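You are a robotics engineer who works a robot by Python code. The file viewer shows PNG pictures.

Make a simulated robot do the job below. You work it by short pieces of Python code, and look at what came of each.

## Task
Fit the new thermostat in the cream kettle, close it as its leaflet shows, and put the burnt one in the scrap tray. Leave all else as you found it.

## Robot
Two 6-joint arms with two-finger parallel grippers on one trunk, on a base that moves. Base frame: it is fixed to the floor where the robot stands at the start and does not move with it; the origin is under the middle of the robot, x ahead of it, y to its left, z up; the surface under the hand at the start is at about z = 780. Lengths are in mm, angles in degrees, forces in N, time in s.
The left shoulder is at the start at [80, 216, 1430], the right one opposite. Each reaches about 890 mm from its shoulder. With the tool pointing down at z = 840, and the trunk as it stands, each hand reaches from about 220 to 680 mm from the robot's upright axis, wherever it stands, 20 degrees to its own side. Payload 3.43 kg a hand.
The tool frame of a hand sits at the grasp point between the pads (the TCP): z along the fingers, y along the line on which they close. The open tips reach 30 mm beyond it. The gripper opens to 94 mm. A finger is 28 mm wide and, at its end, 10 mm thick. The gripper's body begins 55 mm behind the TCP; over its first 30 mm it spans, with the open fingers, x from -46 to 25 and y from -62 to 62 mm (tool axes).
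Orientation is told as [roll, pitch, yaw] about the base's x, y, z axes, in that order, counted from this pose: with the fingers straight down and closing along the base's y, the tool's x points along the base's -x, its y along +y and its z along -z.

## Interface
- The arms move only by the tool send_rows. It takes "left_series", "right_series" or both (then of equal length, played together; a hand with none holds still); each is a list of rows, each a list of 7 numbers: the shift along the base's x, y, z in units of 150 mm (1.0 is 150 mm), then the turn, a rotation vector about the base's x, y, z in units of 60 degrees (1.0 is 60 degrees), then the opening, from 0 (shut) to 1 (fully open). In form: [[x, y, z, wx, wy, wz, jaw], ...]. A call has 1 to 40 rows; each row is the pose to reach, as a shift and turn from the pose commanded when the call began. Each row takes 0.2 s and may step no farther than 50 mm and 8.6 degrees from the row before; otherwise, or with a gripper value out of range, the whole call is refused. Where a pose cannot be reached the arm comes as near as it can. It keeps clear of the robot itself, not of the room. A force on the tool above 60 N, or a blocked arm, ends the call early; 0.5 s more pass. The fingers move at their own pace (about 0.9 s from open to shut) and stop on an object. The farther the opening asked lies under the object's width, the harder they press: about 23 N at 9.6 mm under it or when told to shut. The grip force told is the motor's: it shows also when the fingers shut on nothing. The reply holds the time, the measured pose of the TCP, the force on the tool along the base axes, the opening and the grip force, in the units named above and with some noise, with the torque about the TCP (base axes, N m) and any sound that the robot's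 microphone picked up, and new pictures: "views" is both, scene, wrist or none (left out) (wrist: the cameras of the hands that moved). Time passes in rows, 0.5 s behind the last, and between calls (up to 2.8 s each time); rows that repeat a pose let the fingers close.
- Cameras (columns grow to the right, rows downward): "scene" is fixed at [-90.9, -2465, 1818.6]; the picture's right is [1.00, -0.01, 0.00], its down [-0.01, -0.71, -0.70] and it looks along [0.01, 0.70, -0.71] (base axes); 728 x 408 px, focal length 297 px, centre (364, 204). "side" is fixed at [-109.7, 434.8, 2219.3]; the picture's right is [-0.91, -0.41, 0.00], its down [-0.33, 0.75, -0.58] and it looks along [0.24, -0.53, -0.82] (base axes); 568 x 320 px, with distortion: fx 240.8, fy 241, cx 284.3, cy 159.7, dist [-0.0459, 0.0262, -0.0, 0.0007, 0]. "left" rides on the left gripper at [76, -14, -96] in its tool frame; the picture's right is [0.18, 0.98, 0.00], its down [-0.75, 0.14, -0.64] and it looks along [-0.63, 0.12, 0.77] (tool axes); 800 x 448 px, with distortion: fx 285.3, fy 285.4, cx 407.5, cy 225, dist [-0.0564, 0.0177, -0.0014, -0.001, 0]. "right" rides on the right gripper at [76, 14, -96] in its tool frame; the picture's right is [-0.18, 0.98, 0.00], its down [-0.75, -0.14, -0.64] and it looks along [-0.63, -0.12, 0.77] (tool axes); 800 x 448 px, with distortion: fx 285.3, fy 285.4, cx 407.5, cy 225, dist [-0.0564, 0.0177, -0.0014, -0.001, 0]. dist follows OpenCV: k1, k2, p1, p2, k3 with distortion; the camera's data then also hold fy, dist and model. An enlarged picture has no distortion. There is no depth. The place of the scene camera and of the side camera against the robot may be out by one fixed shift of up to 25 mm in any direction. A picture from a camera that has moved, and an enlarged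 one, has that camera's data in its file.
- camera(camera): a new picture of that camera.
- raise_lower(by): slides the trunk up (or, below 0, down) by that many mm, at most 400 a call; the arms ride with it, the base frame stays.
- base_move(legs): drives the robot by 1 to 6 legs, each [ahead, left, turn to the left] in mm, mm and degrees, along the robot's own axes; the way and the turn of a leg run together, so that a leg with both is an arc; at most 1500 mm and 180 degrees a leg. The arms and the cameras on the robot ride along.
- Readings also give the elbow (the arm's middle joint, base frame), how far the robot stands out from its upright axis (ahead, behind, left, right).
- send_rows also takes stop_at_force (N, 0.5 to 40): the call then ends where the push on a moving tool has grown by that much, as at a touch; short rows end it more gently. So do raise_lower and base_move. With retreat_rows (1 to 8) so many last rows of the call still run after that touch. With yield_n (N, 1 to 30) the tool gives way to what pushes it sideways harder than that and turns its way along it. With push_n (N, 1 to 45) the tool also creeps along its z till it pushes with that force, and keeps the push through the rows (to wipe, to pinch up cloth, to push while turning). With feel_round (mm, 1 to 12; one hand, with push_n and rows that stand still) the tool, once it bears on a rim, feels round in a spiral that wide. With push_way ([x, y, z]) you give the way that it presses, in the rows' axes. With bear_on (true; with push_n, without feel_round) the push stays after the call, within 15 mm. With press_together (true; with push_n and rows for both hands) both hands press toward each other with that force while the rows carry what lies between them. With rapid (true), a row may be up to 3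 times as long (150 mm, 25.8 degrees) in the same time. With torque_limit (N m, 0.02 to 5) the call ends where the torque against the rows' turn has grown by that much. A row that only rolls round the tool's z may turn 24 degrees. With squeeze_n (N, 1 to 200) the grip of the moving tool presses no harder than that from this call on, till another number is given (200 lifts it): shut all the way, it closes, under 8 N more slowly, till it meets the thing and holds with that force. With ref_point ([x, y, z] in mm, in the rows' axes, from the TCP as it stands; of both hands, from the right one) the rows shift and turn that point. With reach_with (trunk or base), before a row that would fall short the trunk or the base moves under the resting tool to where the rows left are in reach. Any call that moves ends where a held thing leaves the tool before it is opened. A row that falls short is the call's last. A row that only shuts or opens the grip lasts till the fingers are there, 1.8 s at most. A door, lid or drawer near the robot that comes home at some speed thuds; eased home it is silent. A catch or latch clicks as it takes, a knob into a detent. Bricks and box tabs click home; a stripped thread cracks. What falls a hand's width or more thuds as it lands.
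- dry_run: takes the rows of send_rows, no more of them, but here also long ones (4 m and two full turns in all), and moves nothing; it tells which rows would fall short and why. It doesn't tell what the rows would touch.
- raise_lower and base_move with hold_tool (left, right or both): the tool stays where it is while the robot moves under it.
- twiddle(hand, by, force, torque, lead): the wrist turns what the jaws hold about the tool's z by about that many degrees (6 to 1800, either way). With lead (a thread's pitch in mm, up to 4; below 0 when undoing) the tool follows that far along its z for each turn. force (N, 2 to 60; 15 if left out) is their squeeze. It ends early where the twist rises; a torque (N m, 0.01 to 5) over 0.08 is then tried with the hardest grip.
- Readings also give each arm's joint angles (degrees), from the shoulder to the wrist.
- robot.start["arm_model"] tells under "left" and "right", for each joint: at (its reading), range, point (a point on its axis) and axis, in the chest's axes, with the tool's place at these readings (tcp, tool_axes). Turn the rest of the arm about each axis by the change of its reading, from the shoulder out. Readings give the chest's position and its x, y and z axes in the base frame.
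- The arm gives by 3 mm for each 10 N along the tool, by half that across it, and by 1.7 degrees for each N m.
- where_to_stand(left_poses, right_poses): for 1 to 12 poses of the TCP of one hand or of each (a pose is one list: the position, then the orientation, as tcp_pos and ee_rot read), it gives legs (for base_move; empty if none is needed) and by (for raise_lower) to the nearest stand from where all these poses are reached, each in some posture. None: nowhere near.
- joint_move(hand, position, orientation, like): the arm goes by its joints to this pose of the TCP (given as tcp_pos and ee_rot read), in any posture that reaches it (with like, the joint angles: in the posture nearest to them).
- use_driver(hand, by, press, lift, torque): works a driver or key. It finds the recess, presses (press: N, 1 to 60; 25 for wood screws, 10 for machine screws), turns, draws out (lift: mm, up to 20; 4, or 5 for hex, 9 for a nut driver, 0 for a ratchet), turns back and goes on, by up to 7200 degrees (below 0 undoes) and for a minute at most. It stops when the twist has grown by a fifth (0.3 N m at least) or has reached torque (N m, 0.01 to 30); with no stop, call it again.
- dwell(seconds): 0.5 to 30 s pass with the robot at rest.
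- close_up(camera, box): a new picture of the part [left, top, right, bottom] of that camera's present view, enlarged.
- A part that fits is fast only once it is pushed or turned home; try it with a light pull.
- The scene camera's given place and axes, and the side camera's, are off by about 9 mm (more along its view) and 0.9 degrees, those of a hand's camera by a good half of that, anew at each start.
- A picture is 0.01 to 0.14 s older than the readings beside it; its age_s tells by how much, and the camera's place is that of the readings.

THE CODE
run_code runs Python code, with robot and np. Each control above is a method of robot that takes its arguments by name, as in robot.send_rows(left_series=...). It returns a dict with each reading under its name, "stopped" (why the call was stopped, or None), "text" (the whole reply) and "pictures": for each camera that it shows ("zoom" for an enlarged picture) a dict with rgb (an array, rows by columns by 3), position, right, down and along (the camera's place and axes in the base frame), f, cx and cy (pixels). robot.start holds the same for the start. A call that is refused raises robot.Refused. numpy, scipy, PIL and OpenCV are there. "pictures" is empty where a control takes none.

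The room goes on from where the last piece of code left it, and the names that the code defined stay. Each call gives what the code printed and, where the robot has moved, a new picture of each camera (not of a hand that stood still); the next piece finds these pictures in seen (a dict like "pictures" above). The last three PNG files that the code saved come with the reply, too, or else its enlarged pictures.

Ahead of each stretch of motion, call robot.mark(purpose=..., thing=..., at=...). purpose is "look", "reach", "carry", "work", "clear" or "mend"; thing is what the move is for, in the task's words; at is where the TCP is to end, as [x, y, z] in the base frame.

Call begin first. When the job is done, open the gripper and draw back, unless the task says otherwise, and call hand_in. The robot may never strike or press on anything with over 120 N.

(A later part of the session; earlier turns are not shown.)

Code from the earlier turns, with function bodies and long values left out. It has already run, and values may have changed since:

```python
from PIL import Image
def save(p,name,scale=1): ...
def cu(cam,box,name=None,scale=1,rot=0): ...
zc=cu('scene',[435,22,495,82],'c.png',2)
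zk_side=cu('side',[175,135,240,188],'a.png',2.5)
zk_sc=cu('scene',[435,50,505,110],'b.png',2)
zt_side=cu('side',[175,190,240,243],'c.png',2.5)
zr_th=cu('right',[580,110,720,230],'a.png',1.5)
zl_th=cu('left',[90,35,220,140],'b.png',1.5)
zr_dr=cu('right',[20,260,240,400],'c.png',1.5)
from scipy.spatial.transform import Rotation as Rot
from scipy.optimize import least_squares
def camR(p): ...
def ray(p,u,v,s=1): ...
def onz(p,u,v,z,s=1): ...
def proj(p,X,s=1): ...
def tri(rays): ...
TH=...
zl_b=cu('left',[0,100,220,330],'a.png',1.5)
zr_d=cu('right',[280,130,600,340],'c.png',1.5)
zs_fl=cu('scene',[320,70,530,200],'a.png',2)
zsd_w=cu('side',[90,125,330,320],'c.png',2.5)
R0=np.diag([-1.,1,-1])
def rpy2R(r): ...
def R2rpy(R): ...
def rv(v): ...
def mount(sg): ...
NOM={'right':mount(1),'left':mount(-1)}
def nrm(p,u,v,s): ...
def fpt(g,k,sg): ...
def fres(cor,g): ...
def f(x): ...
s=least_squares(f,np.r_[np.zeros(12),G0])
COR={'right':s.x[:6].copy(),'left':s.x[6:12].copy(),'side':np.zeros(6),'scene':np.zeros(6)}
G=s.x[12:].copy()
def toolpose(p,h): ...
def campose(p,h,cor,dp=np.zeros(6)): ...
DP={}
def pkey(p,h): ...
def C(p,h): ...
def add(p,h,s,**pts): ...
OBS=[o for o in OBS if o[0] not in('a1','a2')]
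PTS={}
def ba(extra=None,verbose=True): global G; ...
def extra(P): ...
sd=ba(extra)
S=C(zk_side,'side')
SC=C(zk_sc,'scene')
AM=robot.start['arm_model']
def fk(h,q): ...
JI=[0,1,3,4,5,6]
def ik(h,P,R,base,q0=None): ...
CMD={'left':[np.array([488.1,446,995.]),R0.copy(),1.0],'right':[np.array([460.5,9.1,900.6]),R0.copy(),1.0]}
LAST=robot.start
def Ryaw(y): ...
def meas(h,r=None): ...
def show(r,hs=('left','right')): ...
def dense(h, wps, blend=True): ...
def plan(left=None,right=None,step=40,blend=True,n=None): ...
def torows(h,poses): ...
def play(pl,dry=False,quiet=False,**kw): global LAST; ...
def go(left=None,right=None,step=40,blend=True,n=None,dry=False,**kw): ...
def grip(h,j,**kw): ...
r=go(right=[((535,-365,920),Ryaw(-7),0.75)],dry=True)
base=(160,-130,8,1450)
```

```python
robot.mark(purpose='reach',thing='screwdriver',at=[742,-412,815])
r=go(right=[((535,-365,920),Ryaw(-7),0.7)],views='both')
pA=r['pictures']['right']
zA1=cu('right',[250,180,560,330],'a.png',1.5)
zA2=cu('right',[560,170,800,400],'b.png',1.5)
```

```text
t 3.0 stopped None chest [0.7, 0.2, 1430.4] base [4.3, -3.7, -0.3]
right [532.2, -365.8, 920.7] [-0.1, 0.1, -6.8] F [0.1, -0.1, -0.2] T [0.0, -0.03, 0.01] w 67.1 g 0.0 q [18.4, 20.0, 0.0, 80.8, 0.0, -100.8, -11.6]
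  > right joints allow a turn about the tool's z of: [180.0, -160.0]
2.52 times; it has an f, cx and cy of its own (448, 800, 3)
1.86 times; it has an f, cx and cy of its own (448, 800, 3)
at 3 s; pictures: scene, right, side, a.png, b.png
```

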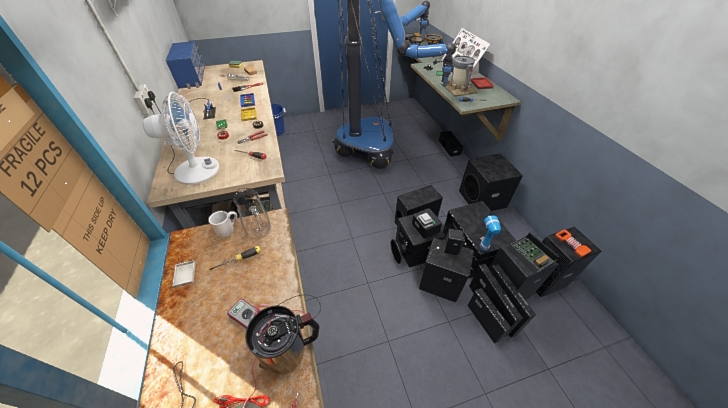

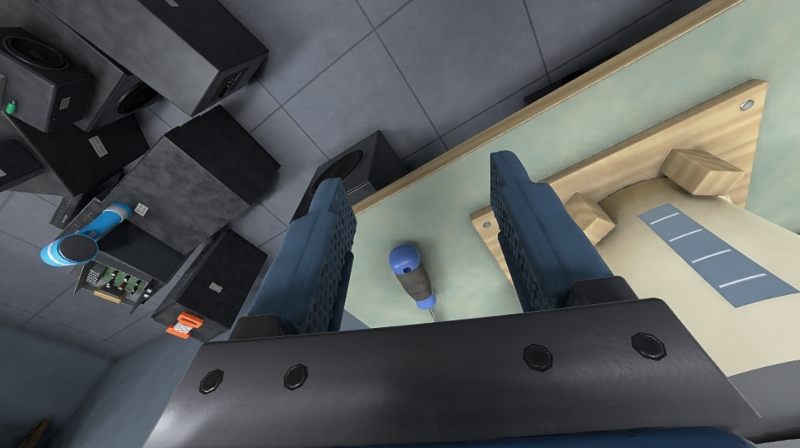

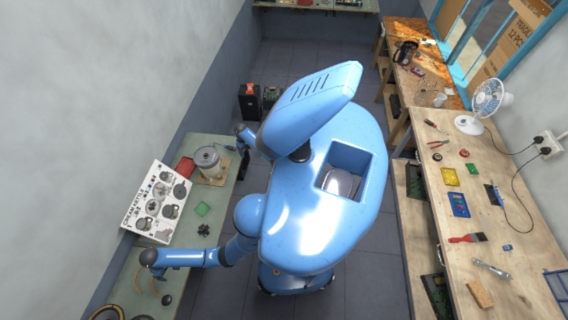

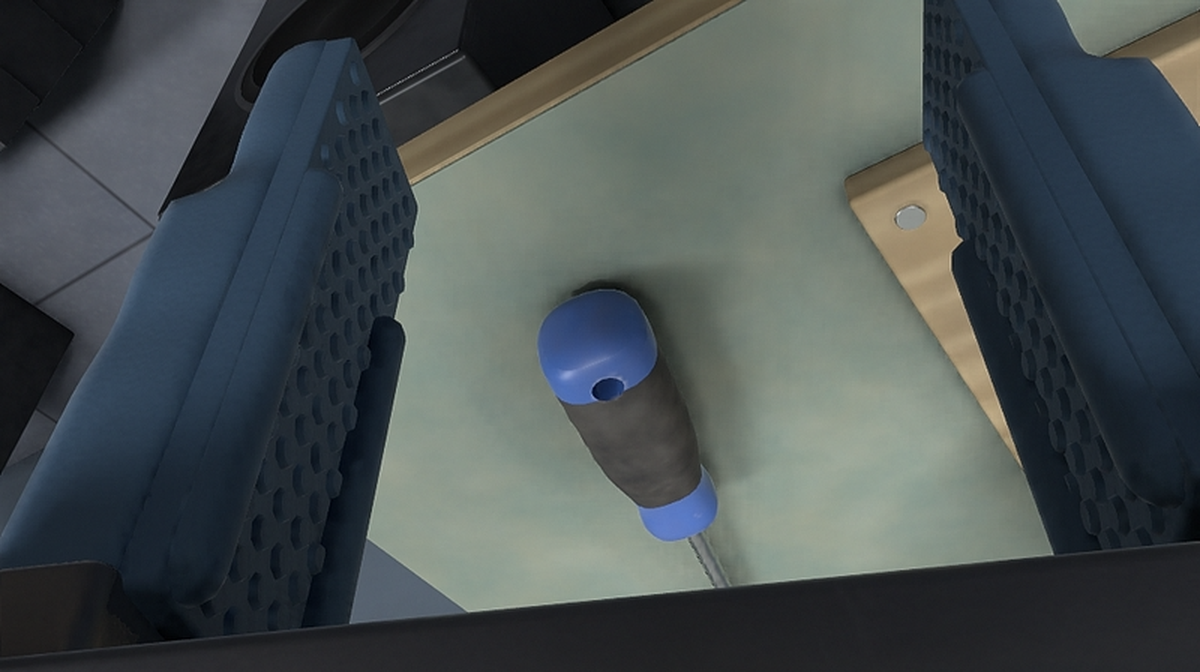

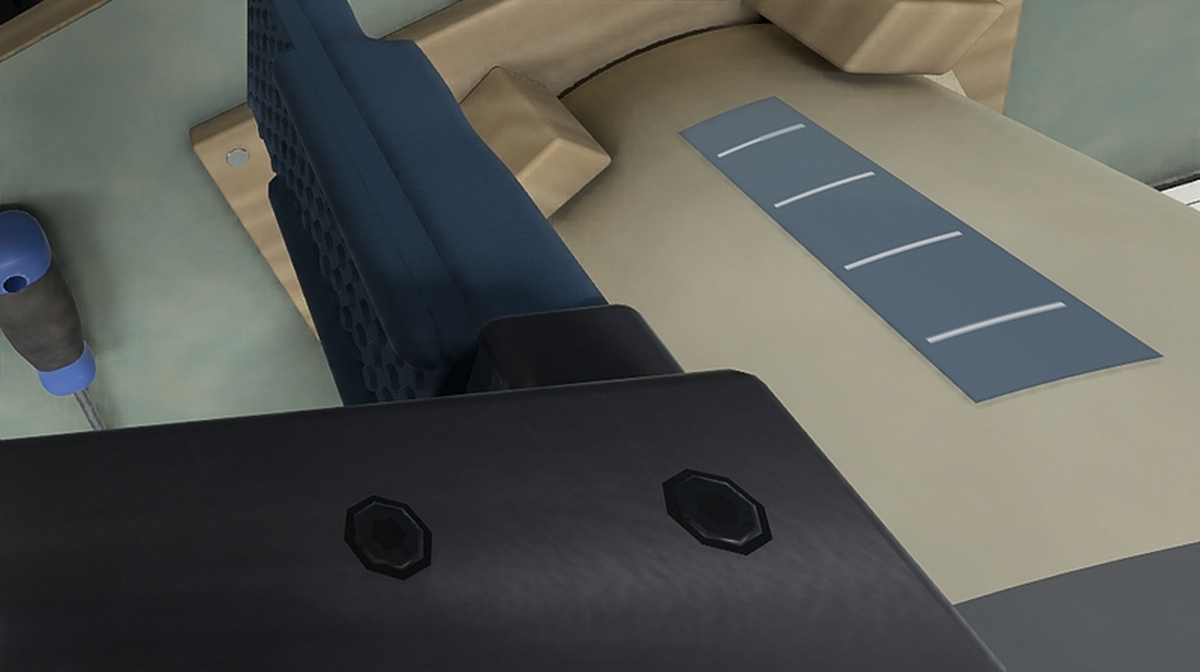

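```python
def fkw(h,r=None):
    r=r or LAST; p,R,_=fk(h,r[h+'_joint angles']); A=np.array(r['chest axes']).T
    return A@p+np.array(r['chest position']),A@R
print(toolpose(pA,'right')[0],R2rpy(toolpose(pA,'right')[1]),toolpose(zA1,'right')[0],toolpose(seen['right'],'right')[0],fkw('right')[0],R2rpy(fkw('right')[1]))
print(toolpose(zr_th,'right')[0],toolpose(zl_th,'left')[0])
zA3=cu('right',[700,70,790,140],'a.png',1.0)
add(zA1,'right',1.5,b_nr=(909,217),d_hole=(607,389))
print(onz(C(zA1,'right'),909,217,791.8,1.5),onz(C(zA1,'right'),607,389,810.6,1.5))
r=robot.base_move(legs=[[160,-130,8]]); LAST=r; show(r)
```

```text
[ 533.7  -364.28  921.79] [-0.02 -0.07 -6.83] [ 533.7  -364.28  921.79] [ 533.7  -364.28  921.79] [ 533.64 -366.32  920.85] [ 0.   -0.   -6.81]
[460.1    9.59 900.3 ] [487.15 445.37 993.57]
6.08 times; it has an f, cx and cy of its own (448, 800, 3)
[ 654.74 -325.5   791.8 ] [ 675.09 -413.37  810.6 ]
t 5.3 stopped None chest [169.3, -117.7, 1429.1] base [170.8, -118.1, 7.7]
left [591.2, 391.8, 994.2] [0.0, -0.1, 7.9] F [0.2, 0.1, -0.1] T [-0.03, -0.03, -0.01] w 94.1 g 0.0 q [29.4, 20.9, 0.0, 93.0, 0.0, -113.9, -29.4]
right [748.6, -405.3, 920.3] [-0.1, 0.1, 1.2] F [-0.2, 0.3, -0.2] T [0.0, 0.0, -0.01] w 67.1 g 0.1 q [18.3, 20.0, 0.0, 80.8, 0.0, -100.8, -11.6]
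at 5 s; pictures: scene, right, left, side, a.png
```

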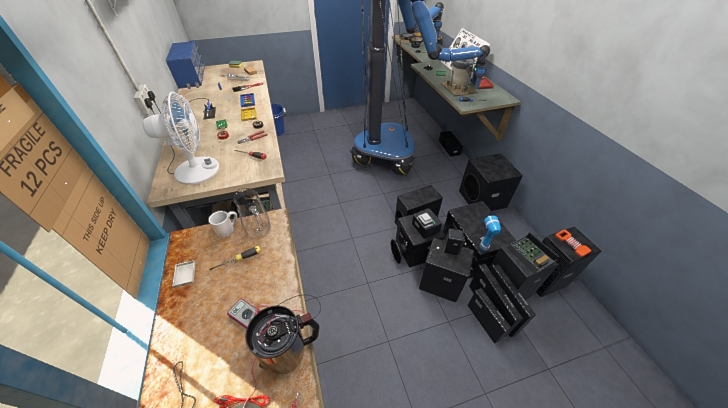

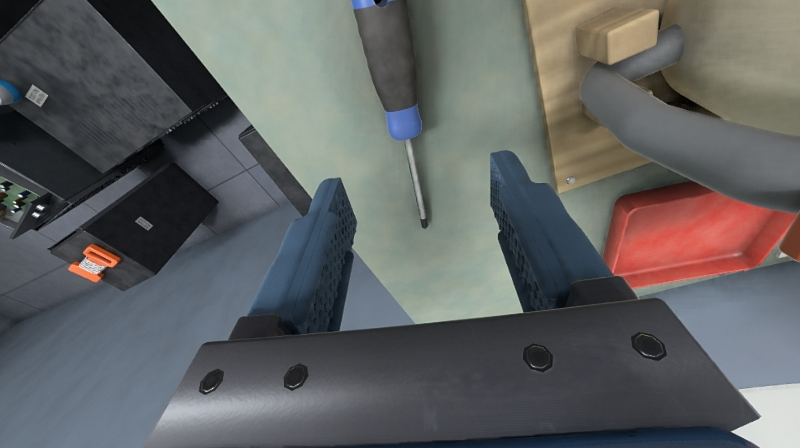

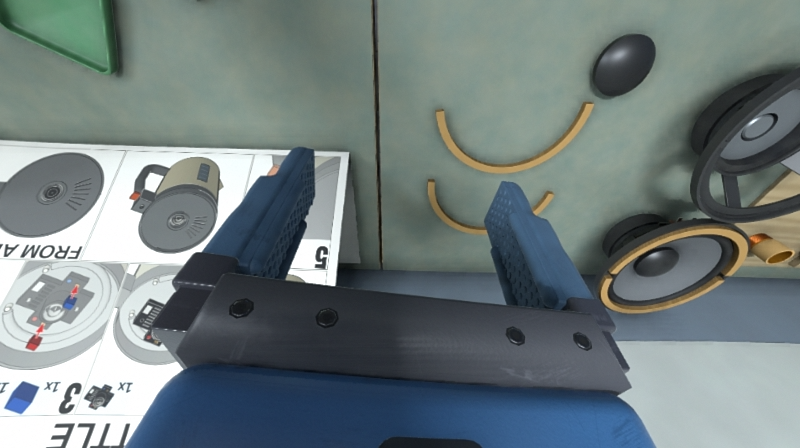

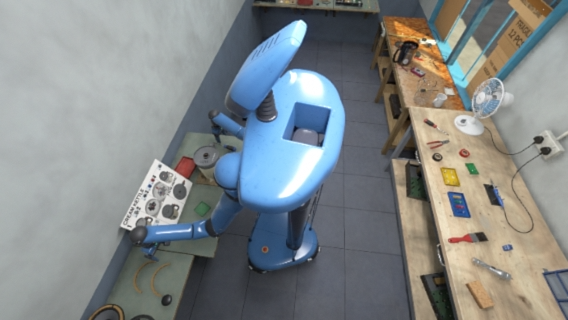

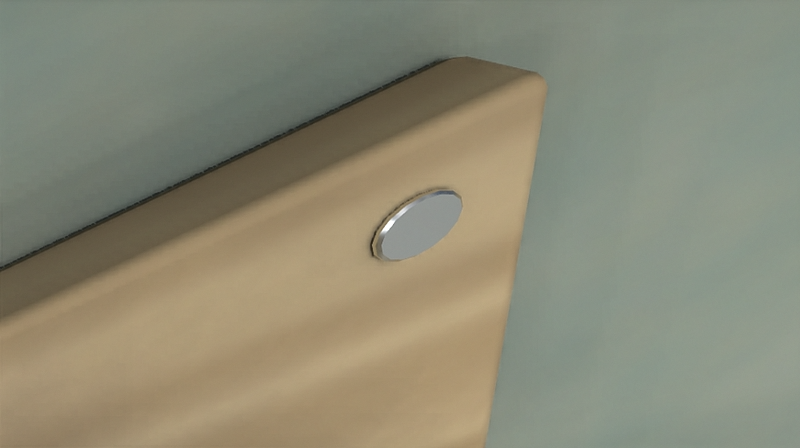

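```python
add(zA3,'right',1.0,b_nl=(421,227))
def fused(h,p=None):
    if p is None: p=robot.camera(camera=h)['pictures'][h]
    Rt=camR(p)@NOM[h][1].T; a=(np.array(p['position'])-Rt@NOM[h][0],Rt); b=meas(h); c=fkw(h)
    return (a[0]+b[0]+2*c[0])/4, Rot.from_matrix(np.array([a[1],b[1],c[1],c[1]])).mean().as_matrix()
def fix(p,h):
    if h in NOM:
        t,R=fused(h,p); p=dict(p); Rc=R@NOM[h][1]; p.update(position=t+R@NOM[h][0],right=Rc[:,0],down=Rc[:,1],along=Rc[:,2])
    return p
def cu(cam,box,name=None,scale=1,rot=0,gain=1):
    r=robot.close_up(camera=cam,box=[int(b) for b in box]); z=fix(r['pictures']['zoom'],cam)
    if name:
        a=np.asarray(z['rgb']).astype(float)
        im=Image.fromarray((255*(a/255)**(1/gain)).astype(np.uint8))
        if scale!=1: im=im.resize((int(im.width*scale),int(im.height*scale)),Image.LANCZOS)
        if rot: im=im.rotate(rot,expand=True,resample=Image.BICUBIC)
        im.save(name)
    return z
def sync(h):
    t,R=fused(h); CMD[h][0]=t; CMD[h][1]=R; print('sync',h,t,R2rpy(R),'| meas',meas(h)[0],'fk',fkw(h)[0])
sync('left'); sync('right')
zB1=cu('right',[300,0,620,240],'a.png',1.75)
zB2=cu('right',[590,150,800,300],'b.png',1.5)
zB3=cu('left',[0,140,360,420],'c.png',1.75)
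```

```text
sync left [591.81 390.93 993.87] [-0.03 -0.04  7.97] | meas [591.2 391.8 994.2] fk [592.1  390.88 993.81]
sync right [ 748.42 -405.94  920.56] [-0.07 -0.01  1.17] | meas [ 748.6 -405.3  920.3] fk [ 748.29 -406.92  920.34]
at 5 s; pictures: a.png, b.png, c.png
```

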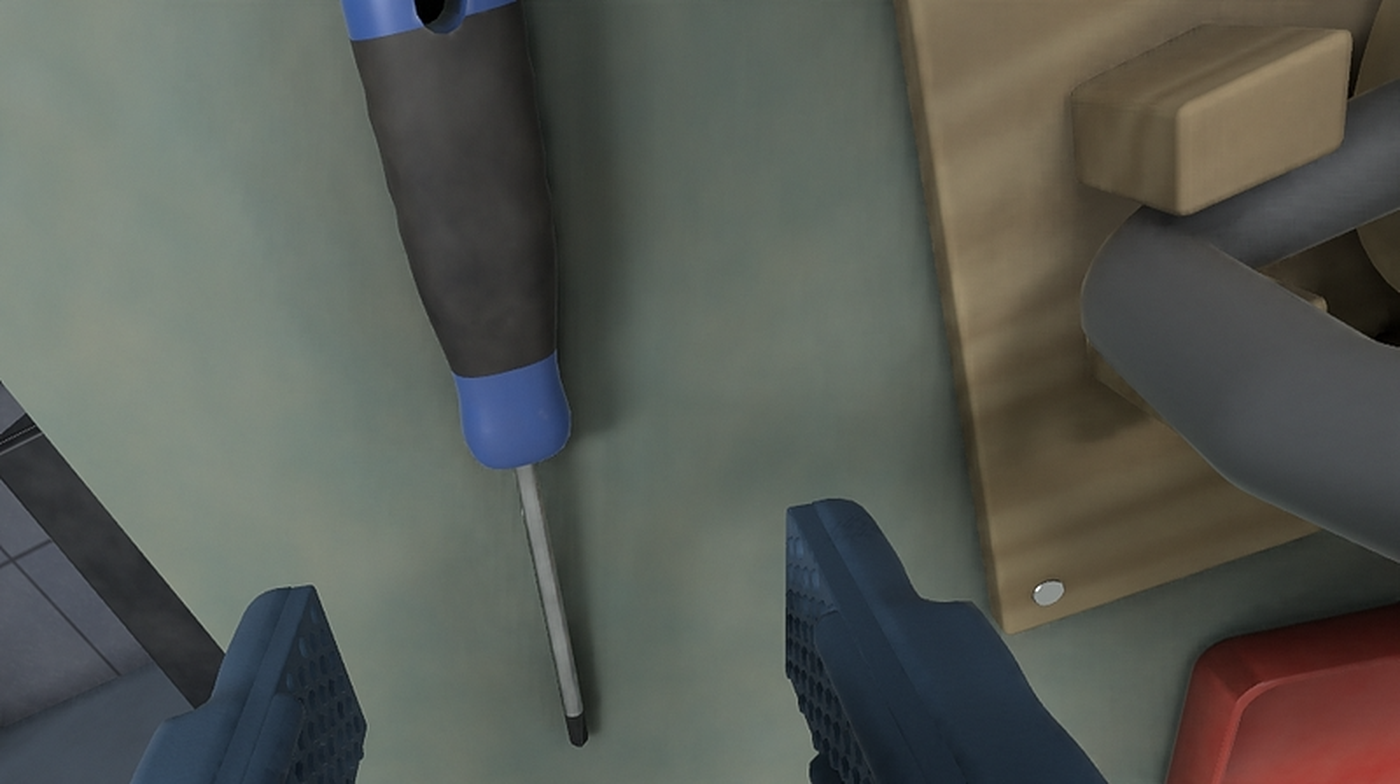

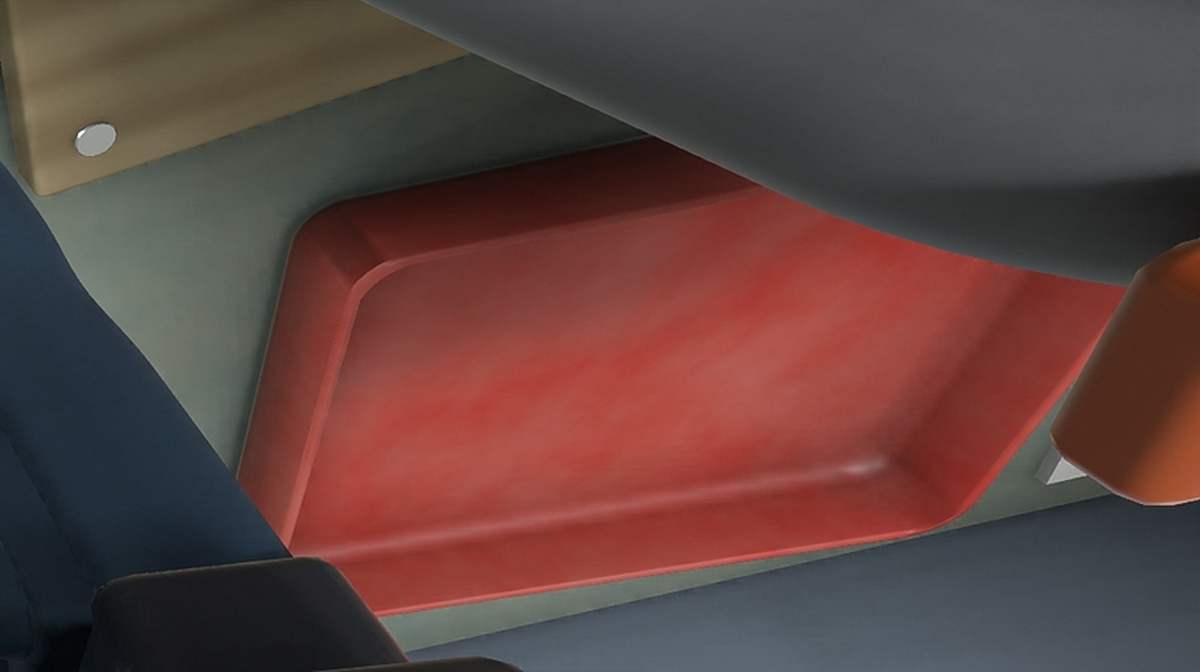

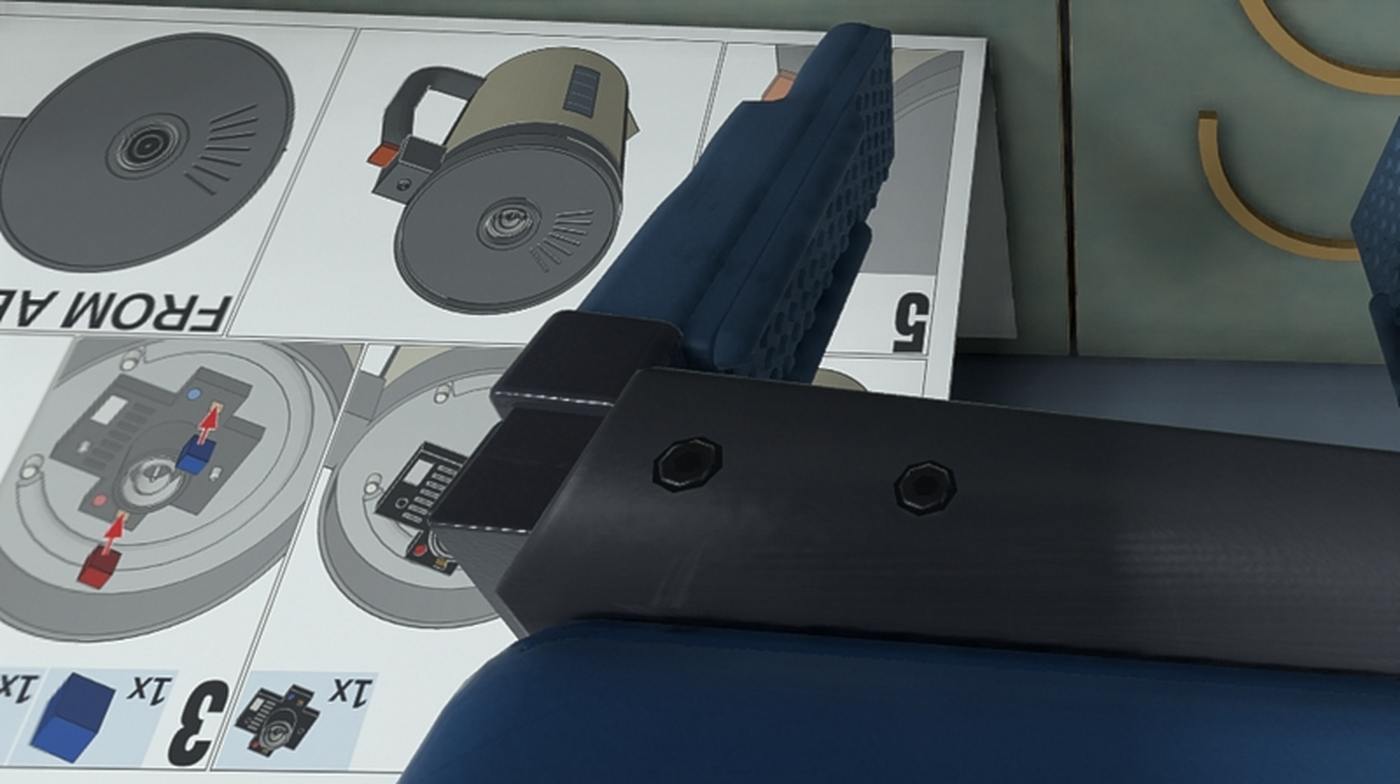

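```python
add(zB1,'right',1.75,b_fr=(1048,593),d_tip=(579,746))
add(zB3,'left',1.75,lf_c=(146,146),lf_ll=(986,39))
sd=ba(extra)
for n in ['b_nr','b_fr','b_nl','d_hole','d_tip','screw','hub','n_c1b','n_pin']: print(n,PTS[n],sd[n])
B=C(zB1,'right')
for a,b in [((350,40),(522,0)),((398,215),(549,185)),((455,375),(556,352)),((464,440),(570,415)),((514,469),(533,465))]:
    A1,A2=onz(B,*a,794,1.75),onz(B,*b,794,1.75); print((A1+A2)/2,np.linalg.norm(A1-A2))
A=C(zA1,'right'); print(onz(A,697,537,792,1.5),onz(A,722,586,792,1.5))
```

```text
right [-2.19 -5.75 11.9   0.   -0.02 -0.3 ] +- [0.58 0.14 0.91 0.04 0.18 0.06]
left [ 4.13 -0.14  0.39  0.04 -0.42  0.05] +- [0.63 0.23 0.97 0.06 0.17 0.06]
side [ -1.69   4.89 -12.97   0.01  -0.21  -0.61] +- [5.36 5.63 5.1  0.22 0.21 0.09]
scene [  9.4  -13.18  12.38  -0.4   -0.13  -0.22] +- [7.87 5.39 7.7  0.13 0.16 0.14]
big res [('t_nr', 'scene', [2.6, -1.9])]
b_nr [ 653.52 -326.08  792.12] [0.9  0.6  1.11]
b_fr [ 822.4  -277.87  792.16] [0.99 0.66 1.12]
b_nl [ 595.03 -123.05  792.12] [0.86 0.86 1.12]
d_hole [ 673.82 -413.6   811.05] [0.99 0.72 1.16]
d_tip [ 863.34 -411.27  785.6 ] [1.19 0.68 1.37]
screw [ 729.88 -272.11  987.48] [1.24 1.08 1.41]
hub [ 703.28 -182.65  992.87] [1.2  1.09 1.41]
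n_c1b [490.34 190.28 778.93] [0.74 0.53 1.11]
n_pin [537.95 188.47 810.61] [0.73 0.51 1.09]
[ 676.7  -416.22  794.  ] 32.54394403903574
[ 706.05 -414.93  794.  ] 31.569408958903
[ 739.01 -413.92  794.  ] 23.650356362394778
[ 754.   -413.76  794.  ] 26.03899266918855
[ 763.94 -413.66  794.  ] 4.779605808269545
[ 776.6 -412.9  792. ] [ 809.02 -411.7   792.  ]
at 5 s; pictures: none, as the robot has not moved
```

```python
DRV_P=np.array([742,-414,813.5]); DRV_R=Ryaw(1.8)
robot.mark(purpose='reach',thing='screwdriver',at=DRV_P.tolist())
r=go(right=[((742,-414,860),DRV_R,0.58),(DRV_P,DRV_R,0.55)],step=30)
print(fused('right')[0])
r=grip('right',0)
```

```text
t 7.0 stopped None chest [170.0, -118.6, 1430.2] base [171.0, -118.2, 7.7]
right [742.9, -415.1, 813.0] [-0.1, 0.3, 1.5] F [0.2, -1.0, -1.3] T [0.01, 0.01, 0.01] w 53.1 g 0.1 q [19.3, 21.3, 0.0, 59.5, -0.1, -81.0, -12.9]
  > right joints allow a turn about the tool's z of: [180.0, -150.0]
[ 742.27 -414.76  813.7 ]
t 8.0 stopped None chest [169.9, -118.6, 1430.2] base [170.9, -118.2, 7.7]
right [743.2, -415.1, 813.1] [0.0, 0.3, 2.0] F [-0.7, 0.4, 1.4] T [-0.05, 0.01, 0.01] w 27.1 g 23.4 q [19.3, 21.4, 0.0, 59.4, -0.1, -81.0, -13.3]
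  > left_mean force: [-0.02, -0.28, 0.02]
  > right_mean force: [-0.27, -0.37, 0.68]
  > right joints allow a turn about the tool's z of: [180.0, -150.0]
at 8 s; pictures: scene, right, side
```

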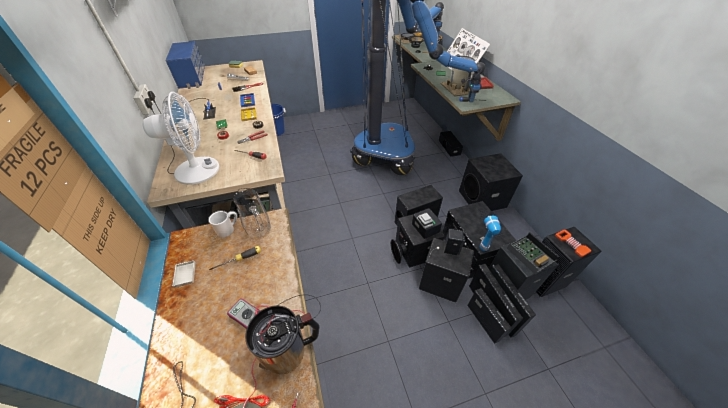

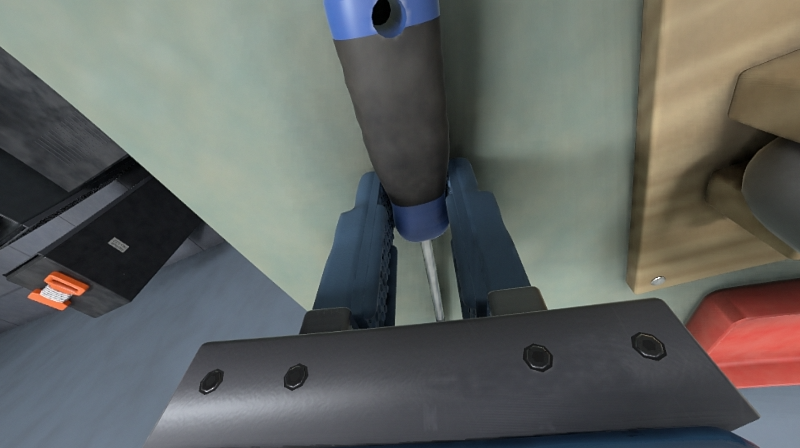

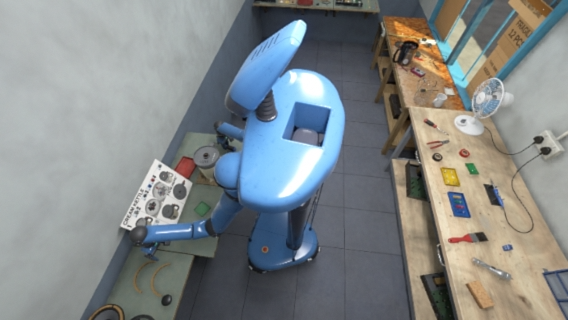

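```python
zC1=cu('right',[300,0,700,330])
pC=fix(seen['right'],'right'); add(pC,'right',1,b_fr=(658,280))
def trunk(by,**kw):
    global LAST
    z0=LAST['chest position'][2]; t0=LAST['trunk travel left (down, up)'][1]
    r=robot.raise_lower(by=by,**kw); LAST=r; show(r); d=t0-r['trunk travel left (down, up)'][1]; print('trunk moved',d,r['trunk travel left (down, up)'])
    for h in CMD:
        if kw.get('hold_tool') not in (h,'both'): CMD[h][0]=CMD[h][0]+[0,0,by if abs(d-by)<2 else d]
    return r
robot.mark(purpose='carry',thing='screwdriver',at=[535,-260,945])
r=trunk(76)
def Rside(az,tilt=0):
    zt=np.array([np.cos(np.radians(az)),np.sin(np.radians(az)),0]); xt=np.array([0,0,1.]); return np.array([xt,np.cross(zt,xt),zt]).T@rv([0,tilt,0])
HR=Rside(75,-2.7); print('driver dir',HR@np.array([-np.cos(.047),0,np.sin(.047)]))
HP=np.array([540,-240,945.])-HR@np.array([0,0,21.])
def handpts(w,extra=[]):
    p=[[x,y*(w/2+t),z] for x in(-14,14) for y in(-1,1) for z,t in((30,10),(0,14),(-55,16))]
    p+=[[x,y,z] for x in(-46,25) for y in(-max(48,w/2+16),0,max(48,w/2+16)) for z in(-55,-85,-130)]+[[95,y,z] for y in(-32,32) for z in(-80,-120)]
    return np.array(p+extra,float)
def clear(poses,extra=[]):
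    out=[]
    for P,R,j in poses:
        X=handpts(max(j*94,30),extra)@R.T+P
        def cyl(c,r,top): return np.hypot(np.maximum(np.linalg.norm(X[:,:2]-c,axis=1)-r,0),np.maximum(X[:,2]-top,0)).min()
        out.append([cyl([703,-183],82,994),cyl([734,-288],25,990),X[:,2].min()-779])
    return np.array(out).min(0)
pl=plan(right=[((690,-400,925),Rot.from_rotvec(Rot.from_matrix(HR@DRV_R.T).as_rotvec()*.2).as_matrix()@DRV_R,0),(HP,HR,0)],left=[((610,80,1030),Ryaw(-45),0.85),((540,-240,1078),Ryaw(-105),0.62)],step=44,blend=120)
print(clear(pl['right'],[[-121,0,27],[84,0,17]]),clear(pl['left']))
play(pl,dry=True)
BASE=lambda:(170,-118.5,8,LAST['chest position'][2])
q=LAST['right_joint angles']
for P,R,j in pl['right'][::3]+pl['right'][-1:]:
    q,e,el=ik('right',P,R,BASE(),q); print(q,e,el)
```

```text
t 9.5 stopped None chest [169.3, -118.1, 1506.5] base [170.9, -118.2, 7.7]
left [592.5, 389.7, 1069.3] [0.1, -0.1, 7.9] F [-0.5, -0.4, -0.4] T [0.01, -0.02, -0.01] w 94.1 g 0.0 q [29.4, 20.9, 0.0, 92.9, 0.0, -113.8, -29.4]
right [741.8, -414.3, 889.6] [0.1, 0.2, 2.0] F [-1.0, 0.8, -0.4] T [0.01, 0.0, 0.0] w 27.1 g 22.7 q [19.3, 21.3, 0.0, 59.4, -0.1, -80.9, -13.3]
trunk moved 76.0 [-838.0, 2.0]
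driver dir [-0. -0. -1.]
[49.85 53.54 41.31] [ 44.12 146.16 229.07]
20 rows; left hand would fall short: row 15, 16, 17, 18 (row 15: joint 5 at its end (1 is at the shoulder); short by 23.0 mm and 4.0 degrees; another posture of the arm reaches the last pose; with reach_with the robot looks for a place from which the rows are in reach)
[ 19.8  20.8   0.   60.7   1.2 -82.9 -12.3] 0.0 [ 439. -355. 1181.]
[ 23.8  19.6   0.   65.2  11.1 -96.8  -3.6] 0.0 [ 430. -364. 1178.]
[  27.9   17.8    0.    65.8   23.7 -106.2    8.8] 0.0 [ 417. -371. 1173.]
[  31.6   14.5    0.    64.7   37.5 -110.2   22.1] 0.0 [ 395. -372. 1165.]
[  35.4    8.9    0.    65.    51.6 -111.2   35.3] 0.0 [ 361. -364. 1154.]
[  39.     1.2    0.    66.6   65.2 -109.5   47.8] 0.0 [ 317. -344. 1145.]
[  41.8   -7.1    0.    68.7   76.6 -105.8   57.6] 0.0 [ 273. -317. 1142.]
[  42.1   -8.2    0.    69.    78.  -105.2   58.8] 0.0 [ 267. -313. 1143.]
at 10 s; pictures: scene, right, left, side, 047_zoom.png
```

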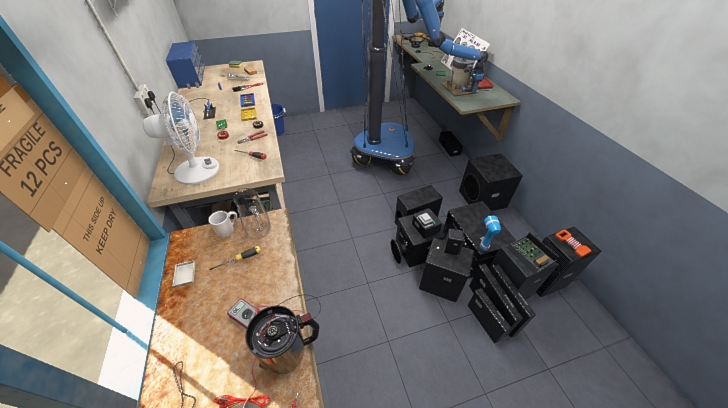

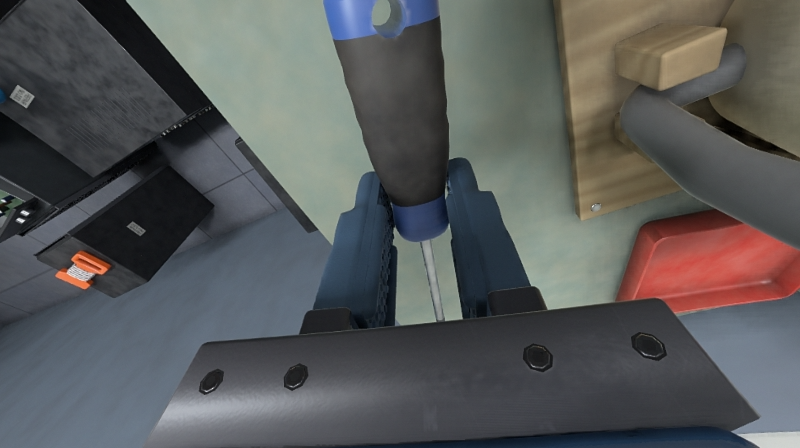

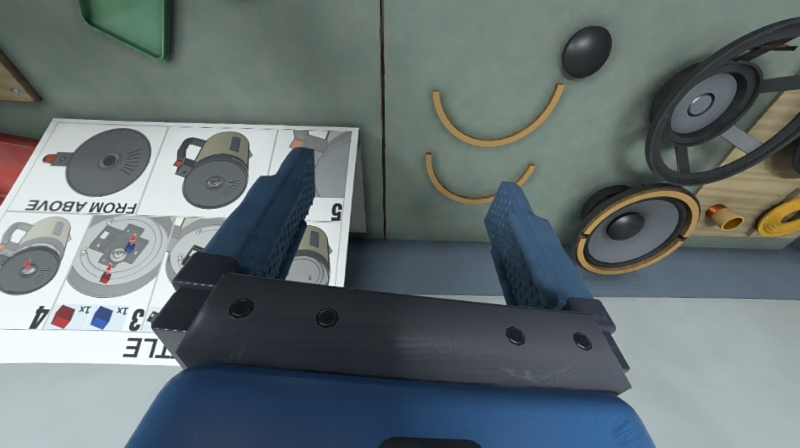

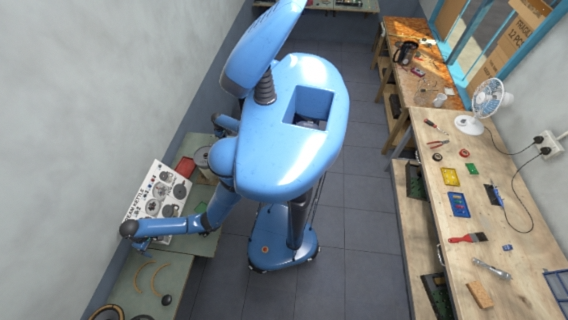

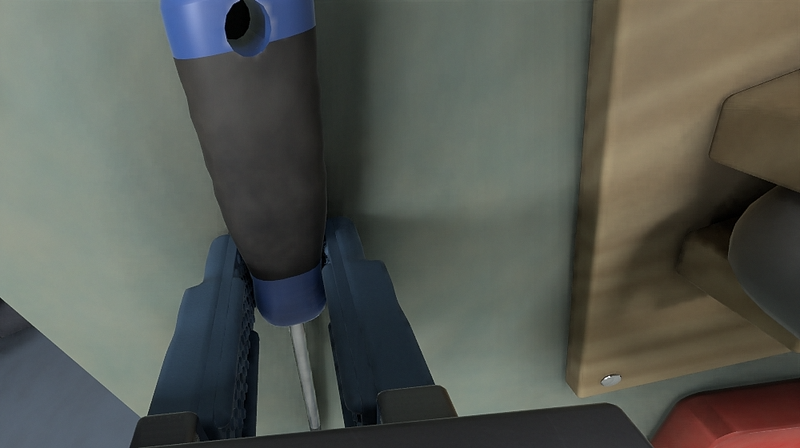

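```python
pD=fix(seen['right'],'right'); add(pD,'right',1,b_fr=(596,207))
HAX=np.array([548,-255,940.]); HP=HAX-HR@np.array([0,0,21.])
HMID=((690,-402,925),Rot.from_rotvec(Rot.from_matrix(HR@DRV_R.T).as_rotvec()*.2).as_matrix()@DRV_R,0)
pl=plan(right=[HMID,(HP,HR,0)],left=[((612,-20,1058),rv([0,-12,0])@Ryaw(-62),0.8),((548,-252,1076),Ryaw(-105),0.62)],step=44,blend=120)
print(clear(pl['right'],[[-121,0,27],[84,0,17]]),clear(pl['left']))
d=play(pl,dry=True)
if 'every row is in reach' in d['text']:
    robot.mark(purpose='carry',thing='screwdriver, to the left hand',at=HP.tolist())
    r=play(pl)
    uv=proj(C(robot.start['pictures']['scene'],'scene'),HAX)
    zE1=cu('scene',[uv[0]-30,uv[1]-30,uv[0]+30,uv[1]+30],'a.png',2)
    zE2=cu('left',[300,60,520,260],'b.png',1.5,gain=1.3)
```

```text
[53.81 55.77 37.19] [ 48.16 133.4  243.46]
20 rows; every row is in reach
t 14.0 stopped None chest [169.4, -118.2, 1506.5] base [171.0, -118.2, 7.7]
left [549.6, -252.0, 1078.0] [-0.1, 0.1, -105.2] F [0.7, 0.1, -0.3] T [0.03, -0.01, 0.0] w 58.3 g 0.0 q [-55.3, 23.9, 0.0, 89.6, 0.0, -113.7, -57.8]
right [543.6, -276.1, 939.9] [4.4, 87.4, -100.6] F [0.7, 0.1, -0.4] T [-0.01, 0.02, -0.03] w 27.1 g 23.6 q [43.9, -4.8, 0.0, 64.4, 76.8, -106.7, 57.0]
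  > left joints allow a turn about the tool's z of: [110.0, -230.0]
  > right joints allow a turn about the tool's z of: [110.0, -230.0]
at 14 s; pictures: scene, right, left, side, a.png, b.png
```

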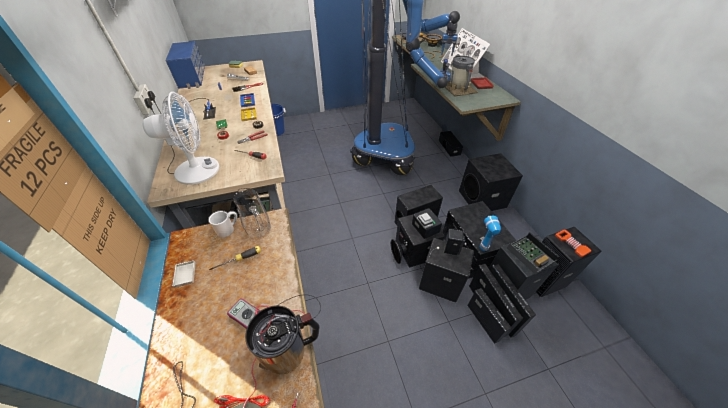

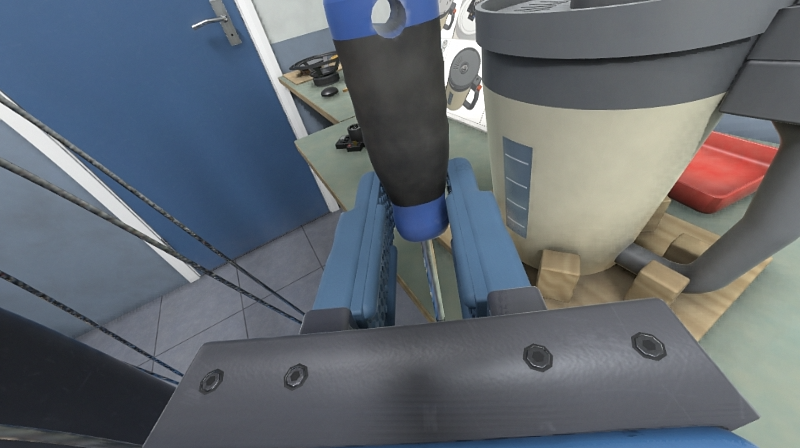

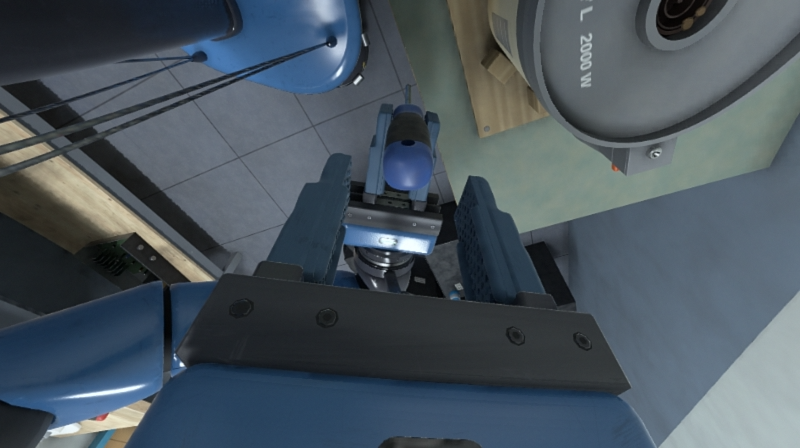

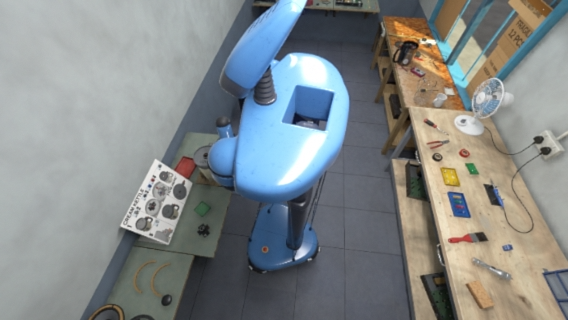

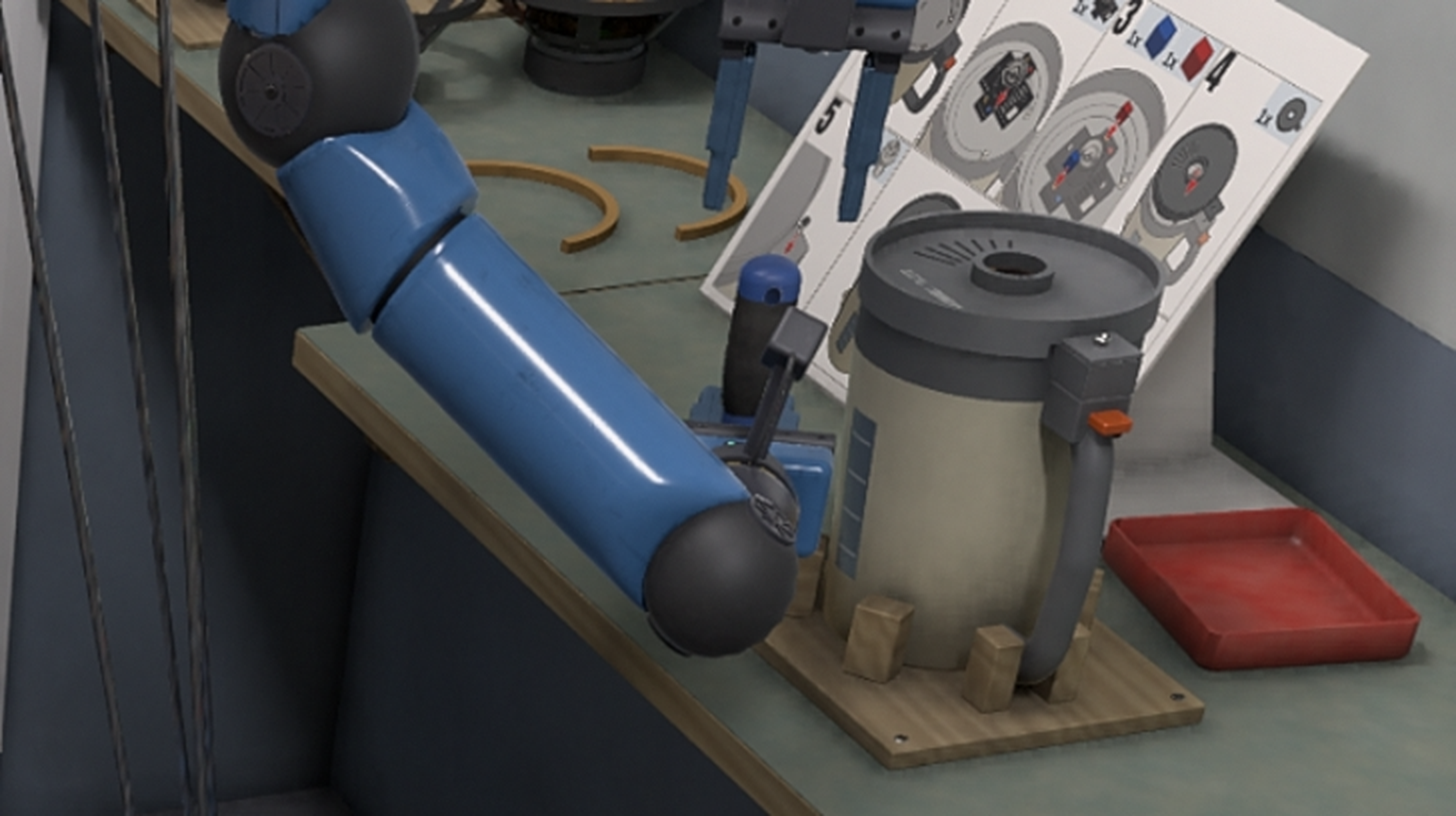

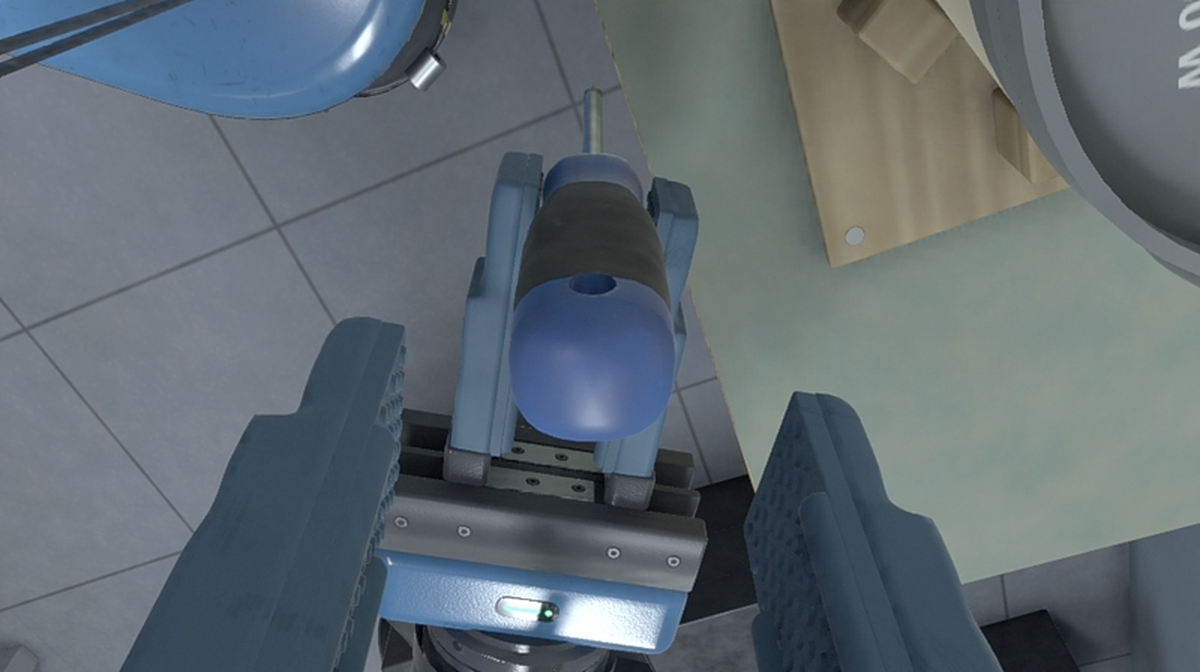

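```python
zE3=cu('left',[600,115,700,190],'a.png',1.5)
zE4=cu('right',[620,0,800,135],'b.png',1.5,gain=1.3)
zE5=cu('right',[250,0,600,330],'c.png',1.75,gain=1.3)
zE6=cu('left',[500,0,800,190])
for h in CMD: print(h,CMD[h][0],fused(h)[0],Rot.from_matrix(fused(h)[1]@CMD[h][1].T).as_rotvec(degrees=True))
```

```text
left [ 548. -252. 1076.] [ 548.05 -251.15 1077.93] [ 0.13  0.12 -0.16]
right [ 542.57 -275.26  940.99] [ 543.59 -276.71  940.83] [ 0.12 -0.21  0.04]
at 14 s; pictures: a.png, b.png, c.png
```

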